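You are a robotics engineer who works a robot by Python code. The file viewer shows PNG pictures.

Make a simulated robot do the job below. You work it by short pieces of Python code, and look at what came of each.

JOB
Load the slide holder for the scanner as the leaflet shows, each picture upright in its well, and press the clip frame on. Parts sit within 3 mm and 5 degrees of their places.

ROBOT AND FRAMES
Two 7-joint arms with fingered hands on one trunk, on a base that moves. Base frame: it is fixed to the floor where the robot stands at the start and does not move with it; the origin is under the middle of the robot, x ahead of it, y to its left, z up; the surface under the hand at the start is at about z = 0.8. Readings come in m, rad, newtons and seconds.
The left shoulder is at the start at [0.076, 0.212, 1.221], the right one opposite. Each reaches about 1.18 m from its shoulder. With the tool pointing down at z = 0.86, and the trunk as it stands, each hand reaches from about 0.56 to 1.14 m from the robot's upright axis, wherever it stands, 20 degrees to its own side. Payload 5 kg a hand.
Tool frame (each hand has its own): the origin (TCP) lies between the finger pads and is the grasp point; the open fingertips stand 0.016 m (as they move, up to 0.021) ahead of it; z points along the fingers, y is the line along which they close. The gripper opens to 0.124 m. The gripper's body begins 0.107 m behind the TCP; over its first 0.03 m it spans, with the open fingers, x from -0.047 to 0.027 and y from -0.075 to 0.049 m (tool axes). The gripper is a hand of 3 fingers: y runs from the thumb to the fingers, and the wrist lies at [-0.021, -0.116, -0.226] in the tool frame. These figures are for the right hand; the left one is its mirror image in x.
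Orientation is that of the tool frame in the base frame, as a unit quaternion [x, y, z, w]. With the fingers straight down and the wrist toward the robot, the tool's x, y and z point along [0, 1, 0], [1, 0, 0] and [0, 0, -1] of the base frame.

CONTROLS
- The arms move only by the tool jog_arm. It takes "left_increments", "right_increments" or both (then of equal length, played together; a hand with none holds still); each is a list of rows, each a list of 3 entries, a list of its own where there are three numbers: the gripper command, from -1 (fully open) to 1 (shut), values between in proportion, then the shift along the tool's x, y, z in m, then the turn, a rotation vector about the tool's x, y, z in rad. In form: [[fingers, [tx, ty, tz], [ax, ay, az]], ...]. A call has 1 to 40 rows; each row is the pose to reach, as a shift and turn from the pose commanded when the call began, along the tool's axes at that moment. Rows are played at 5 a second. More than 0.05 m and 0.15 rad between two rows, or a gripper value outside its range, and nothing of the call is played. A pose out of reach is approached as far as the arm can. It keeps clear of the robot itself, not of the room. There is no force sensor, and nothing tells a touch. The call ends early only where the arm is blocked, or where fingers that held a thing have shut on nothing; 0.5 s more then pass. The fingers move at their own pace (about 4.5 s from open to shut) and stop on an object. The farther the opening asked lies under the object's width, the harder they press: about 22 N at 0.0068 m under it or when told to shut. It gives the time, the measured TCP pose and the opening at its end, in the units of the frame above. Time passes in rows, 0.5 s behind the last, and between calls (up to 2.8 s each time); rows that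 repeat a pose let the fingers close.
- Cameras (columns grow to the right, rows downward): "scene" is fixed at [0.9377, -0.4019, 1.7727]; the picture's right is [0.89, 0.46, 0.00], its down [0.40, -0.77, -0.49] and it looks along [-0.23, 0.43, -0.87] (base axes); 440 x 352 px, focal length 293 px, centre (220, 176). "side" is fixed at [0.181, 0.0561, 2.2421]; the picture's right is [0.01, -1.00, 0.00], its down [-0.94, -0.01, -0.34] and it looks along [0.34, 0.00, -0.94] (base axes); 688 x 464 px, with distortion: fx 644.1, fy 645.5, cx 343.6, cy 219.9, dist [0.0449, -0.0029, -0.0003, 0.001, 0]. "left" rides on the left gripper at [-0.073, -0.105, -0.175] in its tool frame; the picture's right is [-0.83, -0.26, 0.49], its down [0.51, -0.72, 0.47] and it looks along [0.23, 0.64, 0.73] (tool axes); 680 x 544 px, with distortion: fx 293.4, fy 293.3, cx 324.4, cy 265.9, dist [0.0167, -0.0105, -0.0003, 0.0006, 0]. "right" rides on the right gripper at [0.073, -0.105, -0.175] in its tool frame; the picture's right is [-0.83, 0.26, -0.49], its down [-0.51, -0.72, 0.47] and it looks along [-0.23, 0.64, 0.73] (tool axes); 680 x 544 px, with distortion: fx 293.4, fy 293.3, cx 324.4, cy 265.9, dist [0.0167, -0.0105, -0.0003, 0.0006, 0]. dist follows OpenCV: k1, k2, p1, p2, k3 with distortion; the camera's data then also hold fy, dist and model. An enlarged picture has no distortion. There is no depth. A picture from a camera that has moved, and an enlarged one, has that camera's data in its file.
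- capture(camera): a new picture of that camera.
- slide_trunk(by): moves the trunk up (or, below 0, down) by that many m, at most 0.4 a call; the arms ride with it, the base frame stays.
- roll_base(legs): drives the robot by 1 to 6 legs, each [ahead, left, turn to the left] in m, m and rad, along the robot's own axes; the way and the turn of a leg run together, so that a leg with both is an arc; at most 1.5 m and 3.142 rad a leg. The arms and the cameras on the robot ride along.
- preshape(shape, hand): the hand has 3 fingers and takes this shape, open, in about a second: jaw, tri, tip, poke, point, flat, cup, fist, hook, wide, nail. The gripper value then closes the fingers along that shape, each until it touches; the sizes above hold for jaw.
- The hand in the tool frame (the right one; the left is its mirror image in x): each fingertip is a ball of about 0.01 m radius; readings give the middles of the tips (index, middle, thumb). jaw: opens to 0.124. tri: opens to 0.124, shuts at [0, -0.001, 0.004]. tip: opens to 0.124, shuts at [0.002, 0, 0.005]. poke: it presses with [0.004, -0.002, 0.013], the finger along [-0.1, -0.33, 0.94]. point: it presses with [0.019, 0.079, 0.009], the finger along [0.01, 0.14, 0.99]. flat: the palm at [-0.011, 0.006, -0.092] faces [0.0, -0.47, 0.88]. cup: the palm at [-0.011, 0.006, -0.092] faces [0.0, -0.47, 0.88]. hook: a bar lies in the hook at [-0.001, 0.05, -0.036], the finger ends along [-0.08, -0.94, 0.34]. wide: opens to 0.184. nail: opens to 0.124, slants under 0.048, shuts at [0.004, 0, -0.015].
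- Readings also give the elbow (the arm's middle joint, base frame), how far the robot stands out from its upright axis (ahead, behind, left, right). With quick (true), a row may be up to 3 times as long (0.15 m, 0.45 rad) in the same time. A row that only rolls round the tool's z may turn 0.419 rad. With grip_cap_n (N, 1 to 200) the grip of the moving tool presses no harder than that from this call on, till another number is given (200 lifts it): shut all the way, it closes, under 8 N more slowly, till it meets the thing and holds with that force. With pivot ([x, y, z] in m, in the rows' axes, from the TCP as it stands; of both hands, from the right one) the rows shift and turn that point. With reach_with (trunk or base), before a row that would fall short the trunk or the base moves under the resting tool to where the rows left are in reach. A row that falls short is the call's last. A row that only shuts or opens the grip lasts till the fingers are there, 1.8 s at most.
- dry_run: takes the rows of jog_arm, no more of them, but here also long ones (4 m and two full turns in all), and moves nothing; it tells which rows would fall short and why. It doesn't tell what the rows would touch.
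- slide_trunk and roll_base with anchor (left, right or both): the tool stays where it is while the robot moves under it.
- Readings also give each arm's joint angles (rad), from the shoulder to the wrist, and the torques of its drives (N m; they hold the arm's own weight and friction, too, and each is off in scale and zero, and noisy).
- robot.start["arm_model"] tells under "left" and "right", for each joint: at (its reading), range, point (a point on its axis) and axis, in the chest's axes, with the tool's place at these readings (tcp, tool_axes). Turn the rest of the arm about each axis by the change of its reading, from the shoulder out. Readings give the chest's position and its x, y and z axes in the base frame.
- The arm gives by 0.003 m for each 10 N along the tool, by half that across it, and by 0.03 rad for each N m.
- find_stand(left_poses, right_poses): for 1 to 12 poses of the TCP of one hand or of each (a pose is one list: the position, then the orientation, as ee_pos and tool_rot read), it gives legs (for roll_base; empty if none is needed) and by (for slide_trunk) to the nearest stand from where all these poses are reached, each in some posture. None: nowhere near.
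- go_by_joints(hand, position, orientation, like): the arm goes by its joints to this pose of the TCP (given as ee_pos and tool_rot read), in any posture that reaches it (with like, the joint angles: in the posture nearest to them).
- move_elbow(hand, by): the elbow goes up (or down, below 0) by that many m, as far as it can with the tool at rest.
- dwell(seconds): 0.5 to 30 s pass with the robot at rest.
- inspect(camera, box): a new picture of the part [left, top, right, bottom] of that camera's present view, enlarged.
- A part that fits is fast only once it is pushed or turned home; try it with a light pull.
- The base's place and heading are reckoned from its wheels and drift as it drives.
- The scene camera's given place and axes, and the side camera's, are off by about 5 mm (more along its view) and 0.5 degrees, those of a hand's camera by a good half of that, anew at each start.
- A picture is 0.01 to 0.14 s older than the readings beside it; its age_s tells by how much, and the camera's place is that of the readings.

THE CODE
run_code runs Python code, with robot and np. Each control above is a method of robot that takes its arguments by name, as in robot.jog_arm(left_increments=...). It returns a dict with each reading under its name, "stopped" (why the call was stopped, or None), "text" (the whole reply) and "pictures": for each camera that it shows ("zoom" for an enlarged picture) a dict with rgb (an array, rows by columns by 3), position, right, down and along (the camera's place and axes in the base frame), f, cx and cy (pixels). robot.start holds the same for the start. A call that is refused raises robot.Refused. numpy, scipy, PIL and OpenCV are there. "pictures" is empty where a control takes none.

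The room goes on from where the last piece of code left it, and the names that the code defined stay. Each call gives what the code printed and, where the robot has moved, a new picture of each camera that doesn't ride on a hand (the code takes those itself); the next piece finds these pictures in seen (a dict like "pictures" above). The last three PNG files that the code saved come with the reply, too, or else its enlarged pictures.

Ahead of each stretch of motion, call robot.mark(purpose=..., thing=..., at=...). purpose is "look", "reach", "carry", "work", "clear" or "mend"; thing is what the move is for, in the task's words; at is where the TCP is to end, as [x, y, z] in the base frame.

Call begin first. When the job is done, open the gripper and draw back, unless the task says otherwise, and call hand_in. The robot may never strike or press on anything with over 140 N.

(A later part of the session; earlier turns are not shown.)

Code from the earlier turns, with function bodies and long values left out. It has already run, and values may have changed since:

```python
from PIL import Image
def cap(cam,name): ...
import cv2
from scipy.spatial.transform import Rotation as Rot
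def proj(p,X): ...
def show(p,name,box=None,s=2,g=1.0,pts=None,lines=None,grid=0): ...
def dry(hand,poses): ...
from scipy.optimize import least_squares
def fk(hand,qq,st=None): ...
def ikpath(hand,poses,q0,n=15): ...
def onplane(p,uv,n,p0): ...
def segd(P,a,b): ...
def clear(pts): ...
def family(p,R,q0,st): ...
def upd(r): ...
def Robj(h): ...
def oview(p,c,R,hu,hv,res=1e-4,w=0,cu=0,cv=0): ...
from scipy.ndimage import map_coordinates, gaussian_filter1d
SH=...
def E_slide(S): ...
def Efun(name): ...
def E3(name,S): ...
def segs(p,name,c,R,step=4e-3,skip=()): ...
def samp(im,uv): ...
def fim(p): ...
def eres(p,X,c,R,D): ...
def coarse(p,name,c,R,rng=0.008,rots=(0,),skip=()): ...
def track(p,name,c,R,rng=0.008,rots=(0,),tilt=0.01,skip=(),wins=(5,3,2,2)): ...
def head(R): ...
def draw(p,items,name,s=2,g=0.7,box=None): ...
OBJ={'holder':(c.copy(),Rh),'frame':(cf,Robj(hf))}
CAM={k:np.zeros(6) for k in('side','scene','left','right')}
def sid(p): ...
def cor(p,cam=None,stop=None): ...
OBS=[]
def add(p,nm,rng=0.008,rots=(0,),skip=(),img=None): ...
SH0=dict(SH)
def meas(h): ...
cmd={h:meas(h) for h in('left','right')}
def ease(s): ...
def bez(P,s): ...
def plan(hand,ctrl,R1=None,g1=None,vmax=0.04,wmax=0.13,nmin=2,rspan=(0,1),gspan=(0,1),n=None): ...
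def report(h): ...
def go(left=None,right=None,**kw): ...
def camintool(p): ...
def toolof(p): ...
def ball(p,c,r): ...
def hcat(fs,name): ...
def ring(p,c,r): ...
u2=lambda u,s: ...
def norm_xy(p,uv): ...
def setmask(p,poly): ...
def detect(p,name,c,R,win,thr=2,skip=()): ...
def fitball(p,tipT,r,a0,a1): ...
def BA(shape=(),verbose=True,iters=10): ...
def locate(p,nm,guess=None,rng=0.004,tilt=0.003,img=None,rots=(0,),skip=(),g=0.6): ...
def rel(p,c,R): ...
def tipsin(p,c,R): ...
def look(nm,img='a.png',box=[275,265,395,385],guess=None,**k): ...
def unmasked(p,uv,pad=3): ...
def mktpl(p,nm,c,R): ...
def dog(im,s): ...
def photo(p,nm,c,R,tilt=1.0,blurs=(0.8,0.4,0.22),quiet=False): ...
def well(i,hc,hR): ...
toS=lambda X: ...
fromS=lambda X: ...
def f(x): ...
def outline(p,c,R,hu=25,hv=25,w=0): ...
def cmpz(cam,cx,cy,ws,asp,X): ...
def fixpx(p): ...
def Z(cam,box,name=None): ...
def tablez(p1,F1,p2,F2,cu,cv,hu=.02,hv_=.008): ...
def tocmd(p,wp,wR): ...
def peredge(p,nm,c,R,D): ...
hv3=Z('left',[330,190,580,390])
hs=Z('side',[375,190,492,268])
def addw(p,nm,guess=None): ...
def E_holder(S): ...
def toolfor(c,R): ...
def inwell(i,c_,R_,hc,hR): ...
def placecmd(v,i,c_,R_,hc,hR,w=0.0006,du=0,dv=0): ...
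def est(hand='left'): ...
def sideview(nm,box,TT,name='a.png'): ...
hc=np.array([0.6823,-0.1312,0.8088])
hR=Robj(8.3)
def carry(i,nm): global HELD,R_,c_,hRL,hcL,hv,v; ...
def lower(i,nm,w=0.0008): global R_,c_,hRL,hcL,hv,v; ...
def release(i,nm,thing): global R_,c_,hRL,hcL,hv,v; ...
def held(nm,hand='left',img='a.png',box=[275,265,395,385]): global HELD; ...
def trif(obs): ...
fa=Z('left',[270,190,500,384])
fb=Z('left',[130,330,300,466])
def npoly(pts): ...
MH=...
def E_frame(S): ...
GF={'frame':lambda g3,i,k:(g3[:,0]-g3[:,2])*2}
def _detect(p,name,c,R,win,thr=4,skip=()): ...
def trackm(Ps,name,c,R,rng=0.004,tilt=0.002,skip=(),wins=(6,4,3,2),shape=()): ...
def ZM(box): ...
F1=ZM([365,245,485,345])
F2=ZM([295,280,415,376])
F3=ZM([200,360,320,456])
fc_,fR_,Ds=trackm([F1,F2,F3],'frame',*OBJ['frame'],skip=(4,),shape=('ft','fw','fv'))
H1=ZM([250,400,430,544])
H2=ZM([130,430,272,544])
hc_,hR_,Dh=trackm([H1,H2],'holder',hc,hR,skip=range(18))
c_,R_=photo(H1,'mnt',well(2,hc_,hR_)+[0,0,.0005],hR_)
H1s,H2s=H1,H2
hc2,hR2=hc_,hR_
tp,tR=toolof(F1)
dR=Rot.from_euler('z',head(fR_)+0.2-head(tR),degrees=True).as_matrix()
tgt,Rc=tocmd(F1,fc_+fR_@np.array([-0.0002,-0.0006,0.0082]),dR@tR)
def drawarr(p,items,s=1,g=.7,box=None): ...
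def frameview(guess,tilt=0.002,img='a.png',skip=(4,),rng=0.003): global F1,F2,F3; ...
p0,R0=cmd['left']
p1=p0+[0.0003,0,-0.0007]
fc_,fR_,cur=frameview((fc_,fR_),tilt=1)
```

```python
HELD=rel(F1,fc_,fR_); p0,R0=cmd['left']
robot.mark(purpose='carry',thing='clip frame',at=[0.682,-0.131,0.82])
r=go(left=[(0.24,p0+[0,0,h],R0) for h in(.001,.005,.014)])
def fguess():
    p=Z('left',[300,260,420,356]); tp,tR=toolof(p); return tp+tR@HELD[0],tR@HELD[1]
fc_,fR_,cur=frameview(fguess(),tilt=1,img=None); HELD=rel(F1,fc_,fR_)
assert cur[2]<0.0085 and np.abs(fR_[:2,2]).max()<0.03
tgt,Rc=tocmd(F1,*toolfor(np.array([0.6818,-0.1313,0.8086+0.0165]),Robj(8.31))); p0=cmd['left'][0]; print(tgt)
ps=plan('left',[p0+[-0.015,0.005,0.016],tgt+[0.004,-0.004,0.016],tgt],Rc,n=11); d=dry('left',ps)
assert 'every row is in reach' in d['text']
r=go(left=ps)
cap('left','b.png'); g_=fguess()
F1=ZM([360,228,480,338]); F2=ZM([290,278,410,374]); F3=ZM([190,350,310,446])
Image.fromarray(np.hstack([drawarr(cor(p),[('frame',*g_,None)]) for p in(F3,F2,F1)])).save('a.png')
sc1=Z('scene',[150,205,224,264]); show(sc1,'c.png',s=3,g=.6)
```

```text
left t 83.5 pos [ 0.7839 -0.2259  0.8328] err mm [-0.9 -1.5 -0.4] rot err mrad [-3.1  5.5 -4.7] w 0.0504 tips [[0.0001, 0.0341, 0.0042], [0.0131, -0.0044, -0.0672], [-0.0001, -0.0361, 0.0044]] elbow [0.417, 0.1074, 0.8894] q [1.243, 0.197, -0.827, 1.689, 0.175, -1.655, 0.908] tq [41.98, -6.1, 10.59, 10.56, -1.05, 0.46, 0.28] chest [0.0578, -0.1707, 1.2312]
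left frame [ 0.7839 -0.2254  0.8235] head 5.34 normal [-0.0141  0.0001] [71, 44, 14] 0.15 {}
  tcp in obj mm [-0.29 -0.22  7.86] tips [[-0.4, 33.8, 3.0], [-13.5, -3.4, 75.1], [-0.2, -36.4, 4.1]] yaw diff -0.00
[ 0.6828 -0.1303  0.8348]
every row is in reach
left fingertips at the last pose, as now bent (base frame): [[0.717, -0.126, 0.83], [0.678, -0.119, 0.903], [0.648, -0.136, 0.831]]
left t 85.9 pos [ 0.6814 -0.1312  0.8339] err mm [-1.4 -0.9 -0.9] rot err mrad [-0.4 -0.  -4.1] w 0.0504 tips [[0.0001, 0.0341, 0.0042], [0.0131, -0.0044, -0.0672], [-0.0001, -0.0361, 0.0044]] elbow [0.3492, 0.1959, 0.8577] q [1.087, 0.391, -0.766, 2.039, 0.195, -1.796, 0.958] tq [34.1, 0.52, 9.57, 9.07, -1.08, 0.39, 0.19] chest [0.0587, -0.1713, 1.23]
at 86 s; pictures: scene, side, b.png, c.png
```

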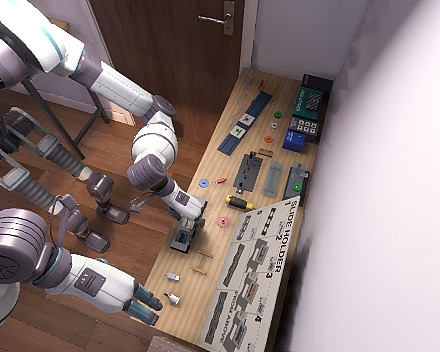

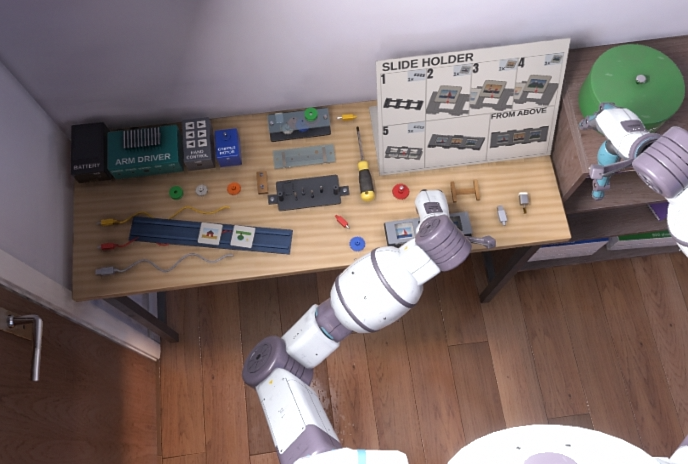

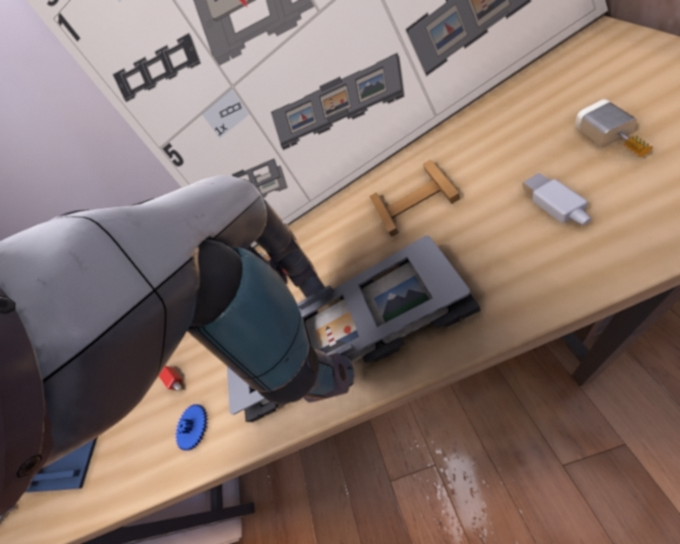

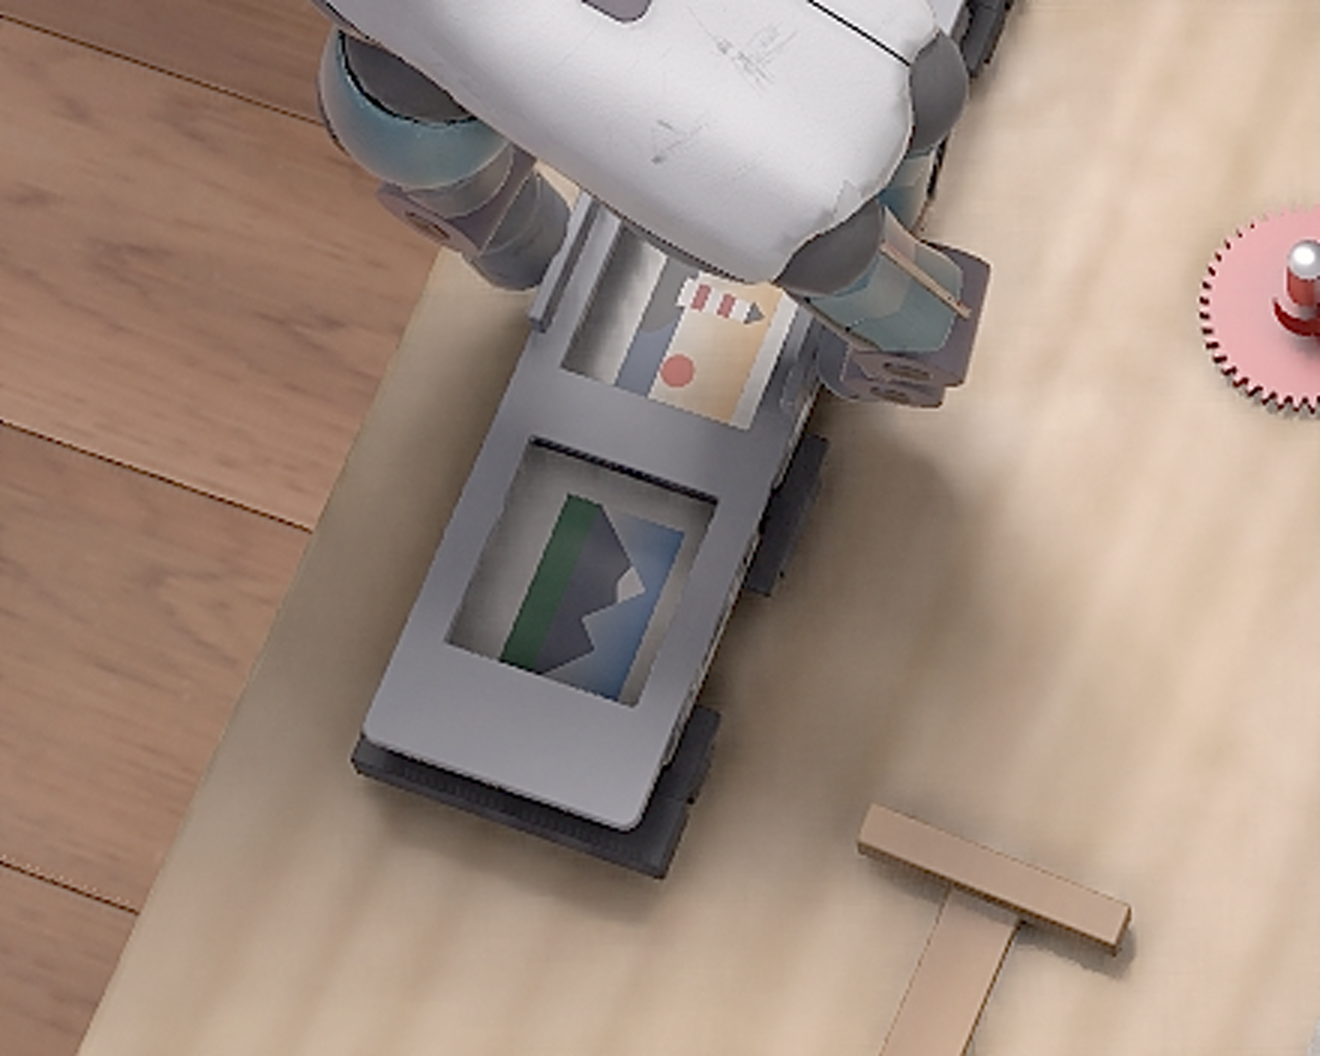

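View /workdir/runs/start0/a.png

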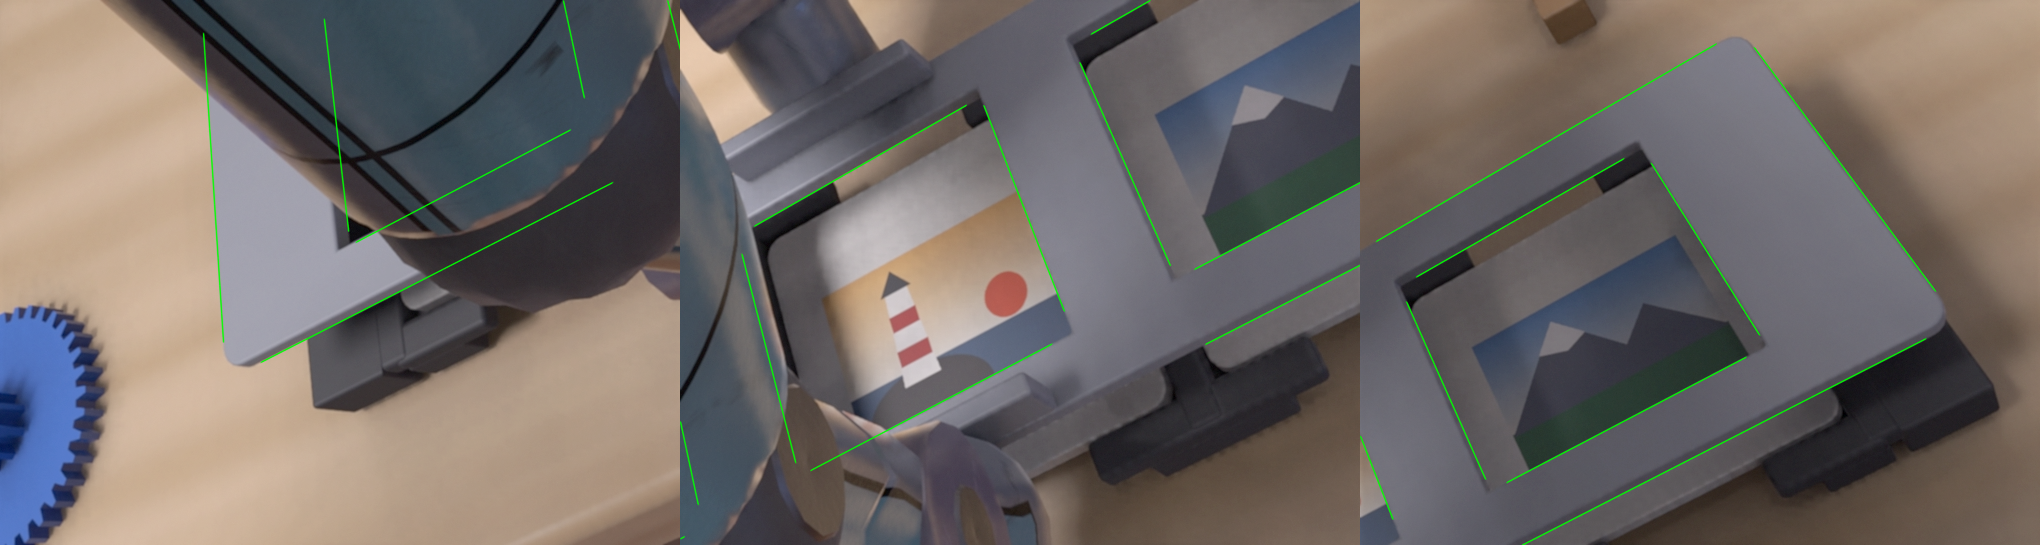

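```python
SH['hz']=SH0['hz']=8.0
def E_holder(S):
    E=[]; d=-S['hd']; H=-S['hh']; B=d-S['hbt']; Hz=-S['hz']
    for i in(-1,0,1):
        c=i*S['hp']; a,b=S['hwu'],S['hwv']
        for s in(-1,1):
            E+=[((c-14,s*b),(c+14,s*b),(0,-s),d,B if s<0 else None),((c+s*a,-12),(c+s*a,12),(-s,0),d,H),((c-8,s*S['hb']),(c+8,s*S['hb']),(0,s),d,B)]
    for i in(-1,0,1):
        c=i*S['hp']
        for s in(-1,1):
            for t in(-1,1): E+=[((c+t*S['hg'],s*27.2),(c+t*S['hg'],s*29.8),(-t,0),0,d)]
    for s in(-1,1):
        E+=[((s*S['hl'],-29.5),(s*S['hl'],29.5),(s,0),S['he'],Hz)]
        for u0,u1 in((-97,-87),(-82,-75),(-36,-20),(20,36),(75,82),(87,97)): e=abs(u0+u1)>180; E+=[((u0,s*S['hw']),(u1,s*S['hw']),(0,s),S['he'] if e else 0,Hz if e else H)]
    return E
OBJ['holder2']=(hc2,Robj(head(hR2)))
OBS[:]=[o for o in OBS if o[1] not in('frame','holder2')]+[(H1s,'holder2',Dh[0]),(H2s,'holder2',Dh[1])]
add(hv3,'holder2',0.003); add(hs,'holder2',0.003)
CAM0={k:x.copy() for k,x in CAM.items()}
BA(('hwu','hwv','hb','hl','hw','hd','hh','hg','hbt','he','hz'),1)
GF['frameH']=lambda g3,i,k:np.maximum((g3[:,0]-g3[:,2])*2,0)+ (np.abs(g3[:,1])*.7 if i in(19,20) else 0)
def fmask(p,c,R):
    X=np.array([[a,b,w] for a in(-98.7,98.7) for b in(-27.7,27.7) for w in(0,-2.5)])*1e-3@R.T+c
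    return cv2.convexHull(norm_xy(p,proj(cor(p),X)).astype(np.float32)).reshape(-1,2)
def both(img='a.png',tilt=1):
    global F1,F2,F3,fc_,fR_,hc_,hR_,HELD
    g_=fguess(); F1=ZM([362,228,486,338]); F2=ZM([290,278,410,374]); F3=ZM([190,350,310,446]); Ps=[F1,F2,F3]
    fc_,fR_,Df=trackm(Ps,'frameH',*g_,skip=(0,1,2,3,4,5,6,8,10),tilt=tilt,rng=0.001,wins=(8,5,3,2)); tipsin(F1,fc_,fR_); HELD=rel(F1,fc_,fR_)
    Qs=[dict(p,mask=MH+[fmask(p,fc_,fR_)]) for p in Ps]
    hc_,hR_,Dh_=trackm(Qs,'holder',*photo(F1,'mnt',*coarse(cor(F1),'mnt',well(2,hc2,hR2),hR2,0.003),tilt=0.002,quiet=True),rng=0,tilt=0.002,skip=range(18),wins=()) if False else (None,None,None)
    cm,Rm=coarse(cor(F1),'mnt',well(2,*OBJ['holder2'])+[0,0,.0006],OBJ['holder2'][1],0.003)
    hc_,hR_,Dh_=trackm(Qs,'holder',cm-Rm@np.array([0.056,0,0.0006]),Rm,rng=0,tilt=0.002,skip=range(18),wins=(8,5,3,2))
    relf(fc_,fR_,hc_,hR_)
    if img: Image.fromarray(np.hstack([drawarr(cor(p),[('frame',fc_,fR_,a),('holder',hc_,hR_,b)]) for p,a,b in zip(Ps[::-1],Df[::-1],Dh_[::-1])])[:,100:1990]).save(img)
def relf(fc,fR,hc,hR):
    print('frame in holder',(1000*(fc-hc)@hR).round(2),np.degrees(Rot.from_matrix(hR.T@fR).as_rotvec()).round(2),'ends',[(1000*(fc+fR@np.array([u,0,0])-hc)@hR-[1000*u,0,0]).round(2).tolist() for u in(-.092,.092)])
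both()
sd1=Z('side',[372,190,489,268]); show(sd1,'b.png',s=2,g=.6)
```

```text
left holder2 [ 0.2 -0.4 -0.5] 8.27 126 0.26
   side holder2 [0.4 0.1 1.8] 8.35 140 0.23
cost 309.6 step 0.0
side [-0.5  2.5  3.6  3.  -1.8  2.9] +- [1.  2.2 0.6 1.5 0.7 0.8]
scene [-2.5 -0.4  3.3  4.2  5.6  1.6] +- [1.8 1.4 0.7 1.3 1.6 1.2]
left [ 0.6  2.2 -1.7  1.5  1.1 -2.2] +- [0.2 0.2 0.6 0.8 0.7 0.7]
right [-3.   3.9 -3.   4.  -3.3  4.4] +- [0.7 0.9 0.9 1.7 1.4 1.3]
boat [ 0.6784  0.5303  0.8147 87.4814] +- [0.3 0.3 0.5]
holder [ 0.6825 -0.1307  0.8088  8.0417] +- [0.4 0.3 0.5]
holder2 [ 0.6821 -0.1312  0.8083  8.2746] +- [0.4 0.3 0.6]
house [ 0.666   0.3785  0.8147 -6.5218] +- [0.2 0.3 0.5]
lh [  0.6541   0.2259   0.8147 -92.5465] +- [0.2 0.3 0.5]
mnt [  0.6732   0.4567   0.8147 -96.518 ] +- [0.3 0.3 0.5]
tree [  0.6599   0.3017   0.8148 172.4896] +- [0.2 0.3 0.5]
left [ 0.6673 -0.0227  0.8159] [ 0.1  1.4 -0.3  0.6 -0.1 -1. ]
left [ 0.6679 -0.0235  0.8173] [ 0.4  0.4  0.6 -0.7 -0.   0.4]
left [0.6757 0.32   1.0345] [-0.3 -0.4  0.2  0.4  0.1  0.5]
left [ 0.6763 -0.0589  0.8448] [ 0.3  0.7 -0.2 -0.  -0.2  1. ]
left [0.6763 0.4921 1.035 ] [-0.4 -1.9  0.  -0.2 -0.1  0.4]
left [0.6778 0.5323 0.8261] [ 0.3 -0.7  1.   0.2 -0.1 -0.7]
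left [0.6799 0.5312 0.8214] [ 0.2  0.7  0.2 -0.  -0.   0.1]
left [0.6914 0.531  0.8556] [-0.1 -0.6 -1.3 -0.2  0.1  0. ]
left [ 0.783  -0.2245  0.8383] [ 0.5 -0.1  0.3 -0.3  0.4 -0.1]
right [ 0.7316 -0.099   1.1187] [ 0.8 -1.2  0.6 -0.6  0.2 -0.2]
right [ 0.7326 -0.2691  1.1194] [ 0.1  0.6 -0.4  0.9 -0.   0. ]
{'hwu': 17.96, 'hwv': 15.97, 'hb': 23.0, 'hl': 98.98, 'hw': 30.94, 'hd': 2.74, 'hh': 7.96, 'hg': 12.04, 'hbt': 4.8, 'he': 0.55, 'hz': 7.85}
left frameH [ 0.6824 -0.131   0.8261] head 8.39 normal [ 0.0008 -0.0047] [55, 20, 11] 0.32 {}
  tcp in obj mm [-0.29 -0.28  7.86] tips [[-0.4, 33.7, 3.1], [-13.5, -3.5, 75.1], [-0.1, -36.5, 4.1]] yaw diff 0.06
left holder [ 0.6827 -0.1313  0.8081] head 8.22 normal [ 0.0001 -0.0012] [7, 6, 6] 0.16 {}
frame in holder [-0.29 -0.2  18.02] [-0.01  0.2   0.16] ends [[-0.29, -0.46, 18.35], [-0.29, 0.07, 17.69]]
at 86 s; pictures: a.png, b.png
```

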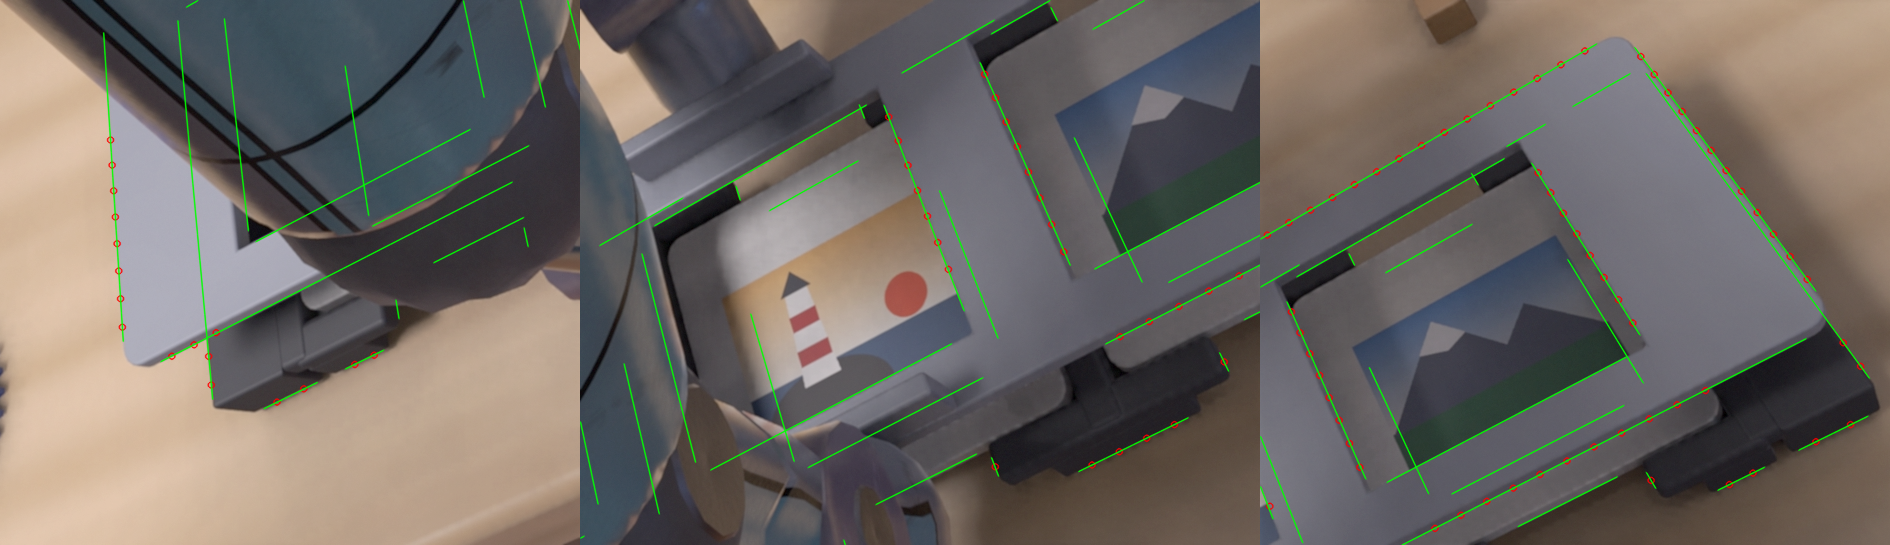

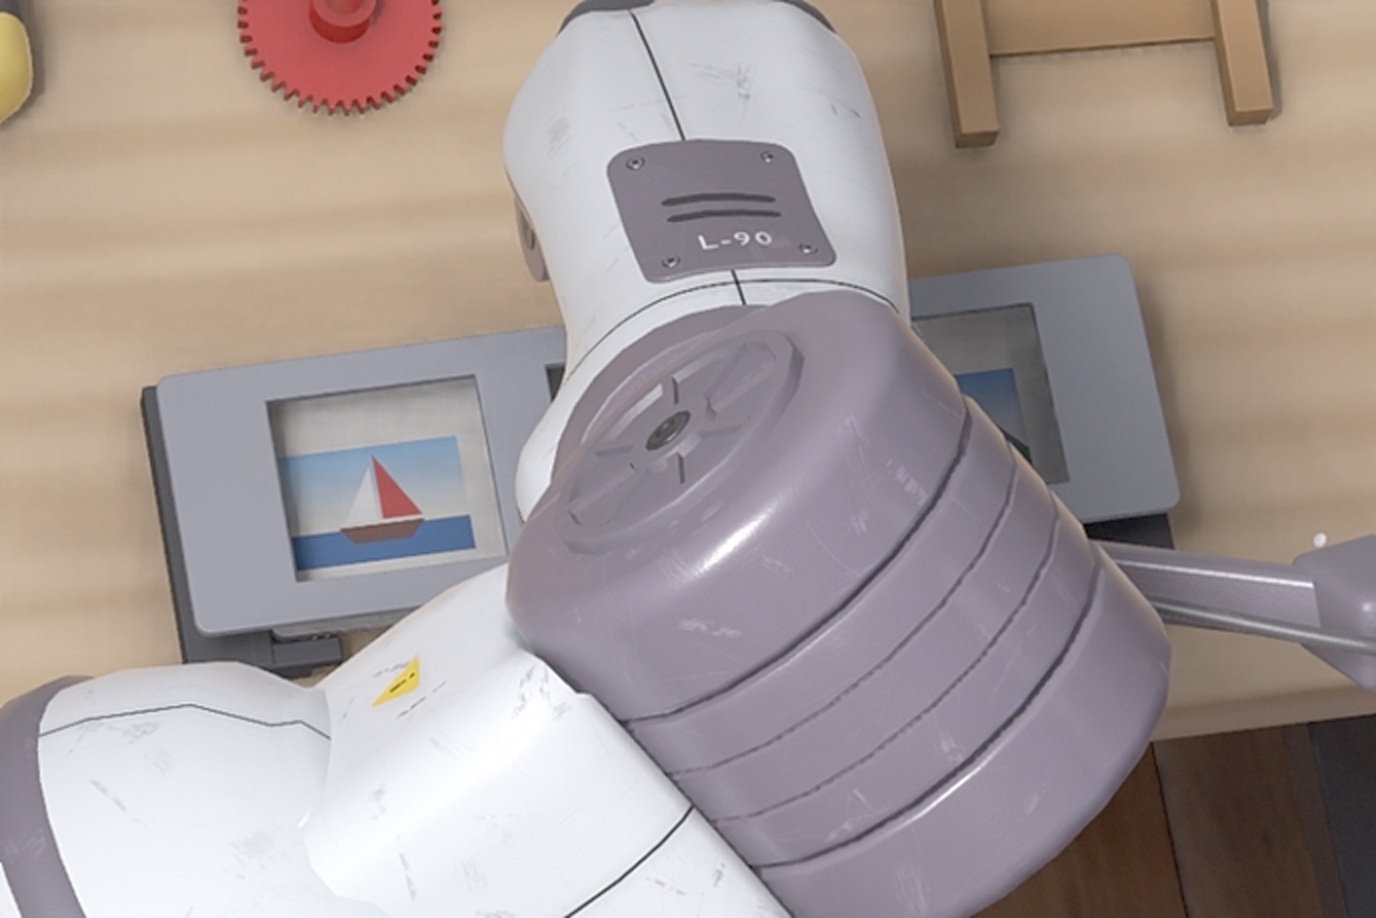

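```python
def framecmd(w,gain=1.0):
    tp,tR=toolof(F1); wp,wR=toolfor(hc_+hR_@np.array([0,0,w]),hR_); return tocmd(F1,wp,wR)
tgt,Rc=framecmd(0.0116); p0,R0=cmd['left']; print(1000*(tgt-p0),np.degrees(Rot.from_matrix(Rc@R0.T).as_rotvec()))
r=go(left=[(0.24,np.r_[tgt[:2],p0[2]+(tgt[2]-p0[2])*a],Rc) for a in(.25,.65,.92,1)])
both()
```

```text
[ 0.2317 -0.2223 -6.4206] [-0.1996 -0.0401 -0.1644]
left t 87.0 pos [ 0.6832 -0.1314  0.8285] err mm [ 0.1 -0.9  0.1] rot err mrad [ 5.9  0.9 -1.2] w 0.0504 tips [[0.0001, 0.0341, 0.0042], [0.0131, -0.0044, -0.0672], [-0.0001, -0.0361, 0.0044]] elbow [0.3463, 0.1989, 0.8578] q [1.08, 0.391, -0.768, 2.032, 0.19, -1.784, 0.96] tq [33.25, 1.06, 10.12, 8.73, -1.1, 0.6, 0.17] chest [0.0587, -0.1713, 1.23]
left frameH [ 0.6827 -0.1317  0.8207] head 8.41 normal [-0.0017 -0.0021] [56, 20, 7] 0.20 {}
  tcp in obj mm [-0.28 -0.27  7.87] tips [[-0.4, 33.7, 3.0], [-13.5, -3.4, 75.1], [-0.1, -36.4, 4.1]] yaw diff 0.06
left holder [ 0.6821 -0.1321  0.8085] head 8.32 normal [-0.0001  0.0007] [7, 6, 6] 0.57 {}
frame in holder [-0.31  0.62 12.17] [0.11 0.14 0.09] ends [[-0.31, 0.48, 12.4], [-0.31, 0.77, 11.94]]
at 87 s; pictures: scene, side, a.png
```

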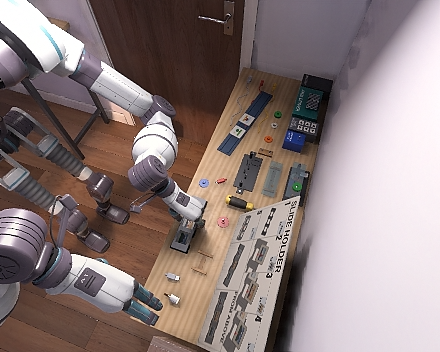

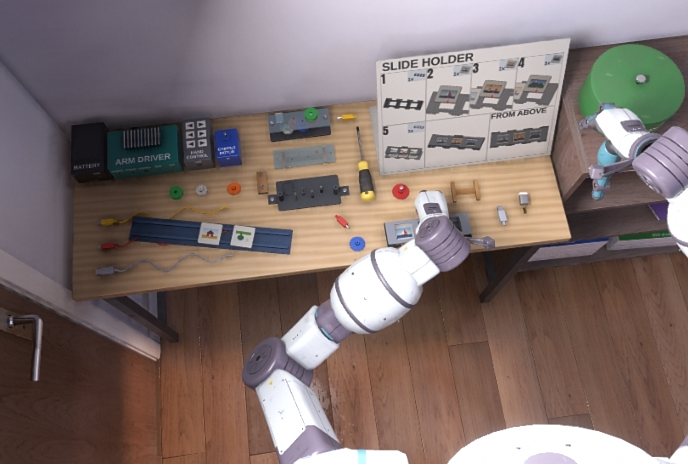

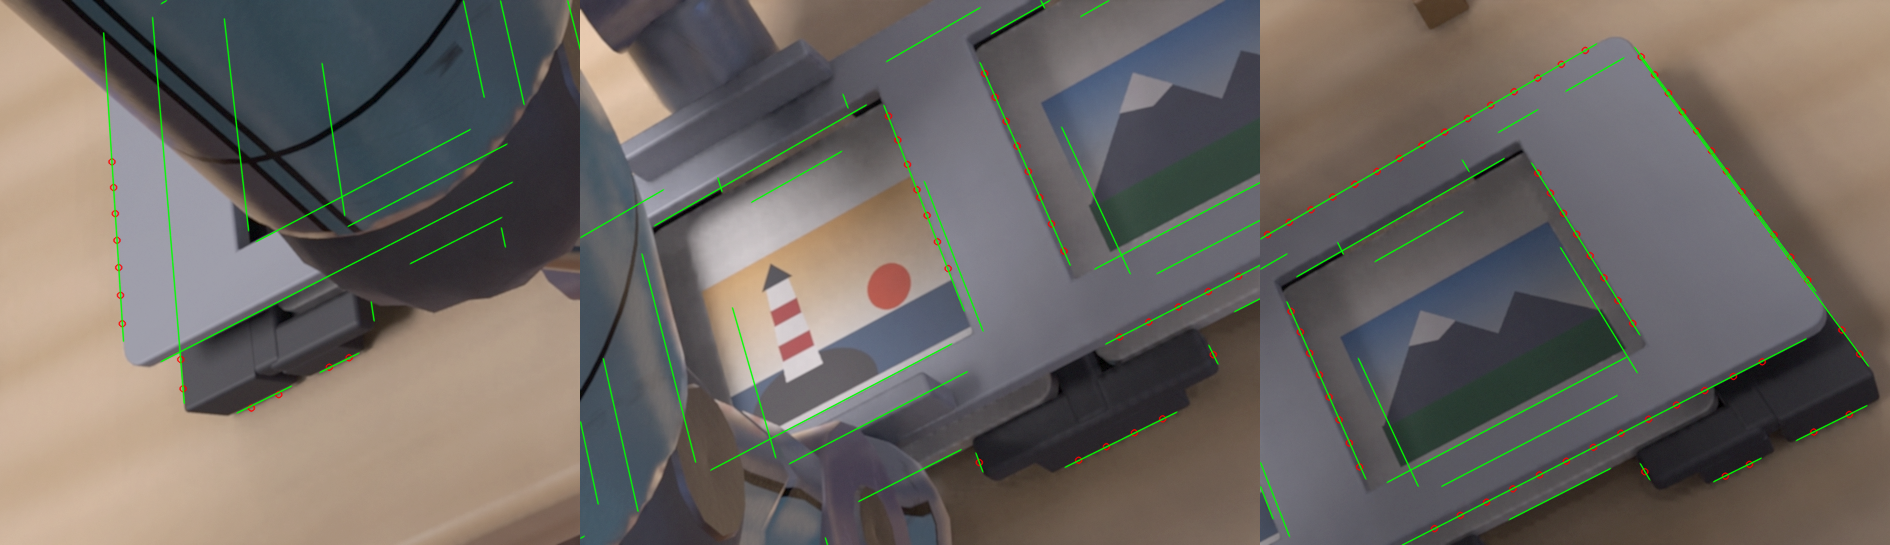

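```python
def fixedfit(img='b.png',w=None):
    sd=Z('side',[372,190,489,268]); sc=Z('scene',[150,205,224,264])
    ms=setmask(sd,[(270,0),(440,0),(462,140),(492,195),(545,260),(688,260),(688,459),(0,459),(0,330),(150,325),(252,275),(250,230),(275,180),(245,80)])
    mc=setmask(sc,[(90,0),(340,0),(345,140),(280,145),(255,105),(215,80),(180,115),(95,70)])
    H=OBJ['holder2']; g=(H[0]+H[1]@((fc_-hc_)@hR_),H[1]@hR_.T@fR_)
    GF['frameF']=lambda g3,i,k:(g3[:,0]-g3[:,2])*2
    f,fR,Df=trackm([sd,sc],'frameF',*g,rng=0,tilt=0.005,skip=(4,6),wins=(3,2,2))
    Q=[dict(sd,mask=[ms,fmask(sd,f,fR)]),dict(sc,mask=[mc,fmask(sc,f,fR)])]
    h,hR,Dh=trackm(Q,'holder',*H,rng=0,tilt=0.0005,skip=range(18),wins=(3,2,2)); relf(f,fR,h,hR)
    a=drawarr(cor(sd),[('frame',f,fR,Df[0]),('holder',h,hR,Dh[0])],s=2,box=[50,100,620,380]); b=drawarr(cor(sc),[('frame',f,fR,Df[1]),('holder',h,hR,Dh[1])],s=2,box=[90,30,340,310])
    Image.fromarray(np.hstack([a,b])).save(img)
fixedfit()
for nm,i,p in(('mnt',2,F1),('lh',1,F2)):
    c,R=photo(p,nm,well(i,hc_,hR_)+[0,0,.0006],hR_,tilt=0.002,blurs=(0.4,0.22)); inwell(i,c,R,hc_,hR_)
```

```text
side frameF [ 0.6823 -0.1308  0.8215] head 8.31 normal [0.0012 0.0015] [102, 76] 0.71 {}
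side holder [ 0.6821 -0.1311  0.8087] head 8.21 normal [0. 0.] [13, 33] 0.12 {}
frame in holder [-0.26  0.27 12.77] [-0.08 -0.08  0.1 ] ends [[-0.26, 0.11, 12.65], [-0.26, 0.44, 12.89]]
photo left mnt [ 0.69   -0.1878  0.8096] head 8.43 normal [-0.003   0.0011] rms 8.73
slide in well [ 0.3148 -0.2611  1.1212] [ 0.1608 -0.0488  0.1046]
photo left lh [ 0.6823 -0.1316  0.8083] head 8.17 normal [-0.0093  0.0026] rms 15.52
slide in well [-0.4902  0.2684 -0.2259] [ 0.5049 -0.1857 -0.1563]
at 87 s; pictures: b.png
```

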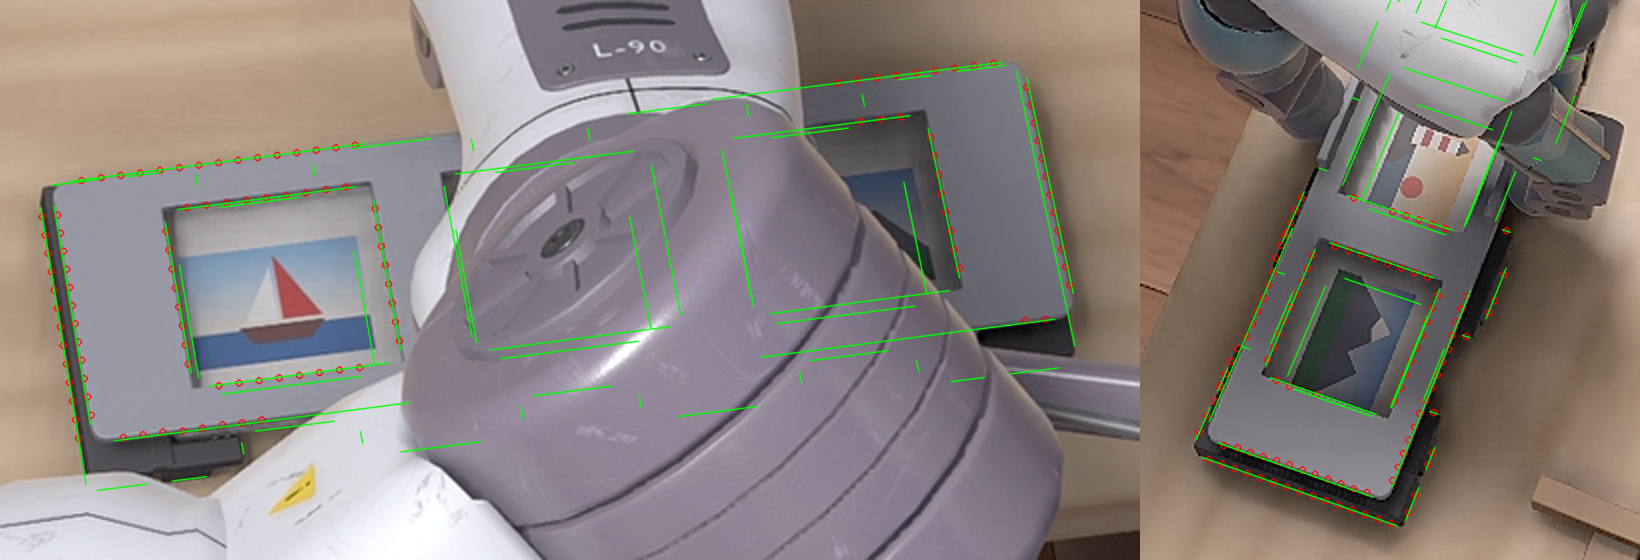

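```python
p0,R0=cmd['left']; Rc=Rot.from_euler('z',-0.09,degrees=True).as_matrix()@R0; d=hR_@np.array([0.0003,-0.00045,0]); d[2]=0
r=go(left=[(0.24,p0+d+[0,0,-h],Rc) for h in(.0008,.002,.0033,.0044)])
both(); fixedfit()
```

```text
left t 88.3 pos [ 0.6838 -0.1317  0.8246] err mm [ 1.1 -0.8  0.6] rot err mrad [5.9 0.9 0.3] w 0.0504 tips [[0.0001, 0.0341, 0.0042], [0.0131, -0.0044, -0.0672], [-0.0001, -0.0361, 0.0044]] elbow [0.3422, 0.1995, 0.8576] q [1.073, 0.391, -0.771, 2.028, 0.185, -1.777, 0.96] tq [34.64, -0.19, 10.58, 9.74, -1.16, 0.41, 0.34] chest [0.0587, -0.1713, 1.23]
left frameH [ 0.6828 -0.1311  0.8159] head 8.20 normal [-0.0019 -0.0048] [55, 19, 9] 0.31 {}
  tcp in obj mm [-0.3  -0.22  7.72] tips [[-0.5, 33.8, 2.9], [-13.5, -3.4, 75.0], [-0.1, -36.4, 4.0]] yaw diff 0.20
left holder [ 0.6837 -0.1344  0.8078] head 8.21 normal [-0.0006  0.002 ] [17, 4, 4] 0.83 {}
frame in holder [-3.36 -0.39  8.17] [ 0.13  0.38 -0.01] ends [[-3.36, -0.39, 8.78], [-3.37, -0.4, 7.56]]
side frameF [ 0.6815 -0.1289  0.8164] head 8.23 normal [-0.0007  0.0009] [45, 39] 0.50 {}
side holder [ 0.682  -0.1311  0.8087] head 8.26 normal [0. 0.] [13, 33] 0.20 {}
frame in holder [-2.31 -0.22  7.68] [ 0.03 -0.05 -0.04] ends [[-2.31, -0.17, 7.59], [-2.31, -0.28, 7.77]]
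at 88 s; pictures: scene, side, a.png, b.png
```

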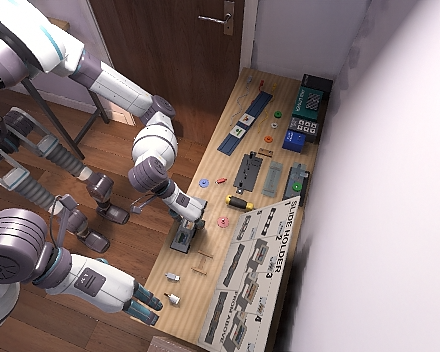

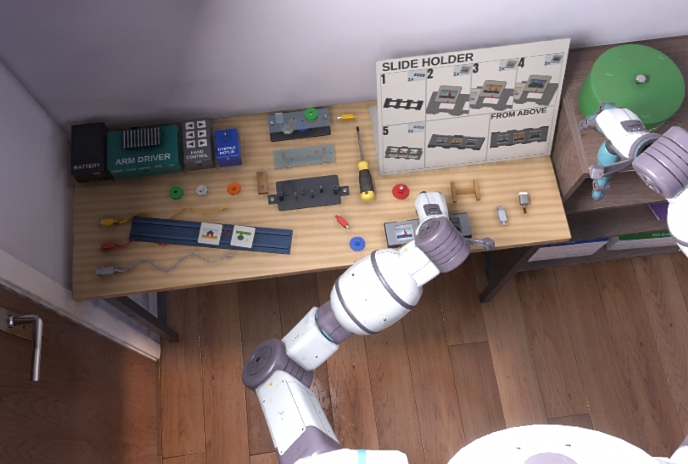

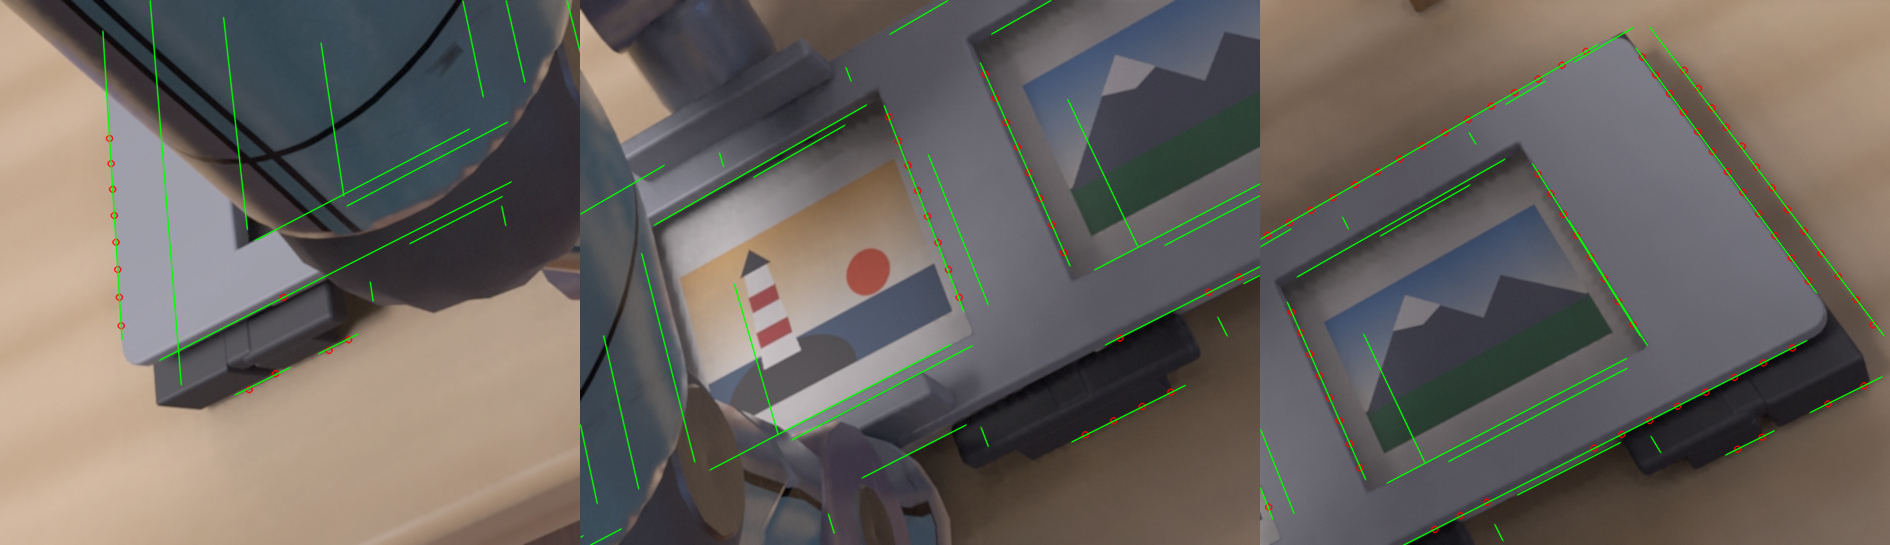

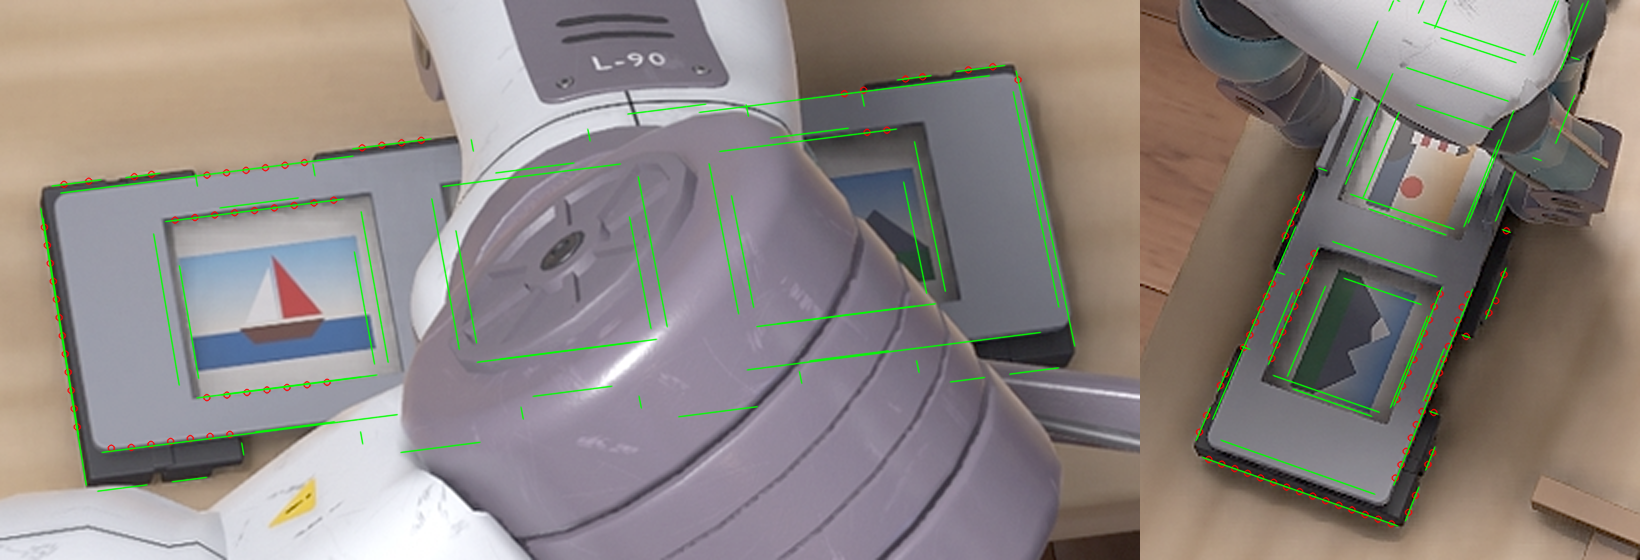

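```python
def both(w,img='a.png',tilt=1):
    global F1,F2,F3,fc_,fR_,hc_,hR_,HELD
    g_=fguess(); F1=ZM([362,224,486,334]); F2=ZM([290,278,410,374]); F3=ZM([190,350,310,446]); Ps=[F1,F2,F3]
    fc_,fR_,Df=trackm(Ps,'frameH',*g_,skip=(0,1,2,3,4,5,6,8,10),tilt=tilt,rng=0,wins=(8,5,3,2)); tipsin(F1,fc_,fR_); HELD=rel(F1,fc_,fR_)
    Qs=[dict(p,mask=MH+[fmask(p,fc_,fR_)]) for p in Ps]
    hc_,hR_,Dh_=trackm(Qs,'holder',fc_-[0,0,w],Robj(head(fR_)),rng=0,tilt=0.002,skip=range(18),wins=(8,5,3,2))
    relf(fc_,fR_,hc_,hR_)
    if img: Image.fromarray(np.hstack([drawarr(cor(p),[('frame',fc_,fR_,a),('holder',hc_,hR_,b)]) for p,a,b in zip(Ps[::-1],Df[::-1],Dh_[::-1])])[:,100:1990]).save(img)
GF['frameH']=lambda g3,i,k:np.maximum((g3[:,0]-g3[:,2])*2,0)+(np.abs(g3[:,2])*.7 if i>=12 else 0)
both(0.0078); fixedfit()
```

```text
left frameH [ 0.6833 -0.131   0.8157] head 7.96 normal [-0.0044 -0.0069] [57, 21, 12] 0.59 {}
  tcp in obj mm [-0.27 -0.67  7.94] tips [[-0.6, 33.3, 3.0], [-13.6, -3.7, 75.2], [0.1, -36.9, 4.3]] yaw diff 0.44
left holder [ 0.6828 -0.1309  0.8088] head 8.31 normal [ 0.     -0.0001] [6, 6, 5] 0.57 {}
frame in holder [0.14 0.51 6.93] [ 0.31  0.35 -0.35] ends [[0.14, 1.07, 7.49], [0.13, -0.05, 6.37]]
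side frameF [ 0.6817 -0.1313  0.8164] head 8.26 normal [-0.0017 -0.0034] [80, 75] 0.64 {}
side holder [ 0.682  -0.1311  0.8087] head 8.26 normal [0. 0.] [25, 33] 0.18 {}
frame in holder [ 0.16 -0.29  7.7 ] [0.12 0.18 0.  ] ends [[0.16, -0.3, 7.99], [0.16, -0.29, 7.41]]
at 88 s; pictures: a.png, b.png
```

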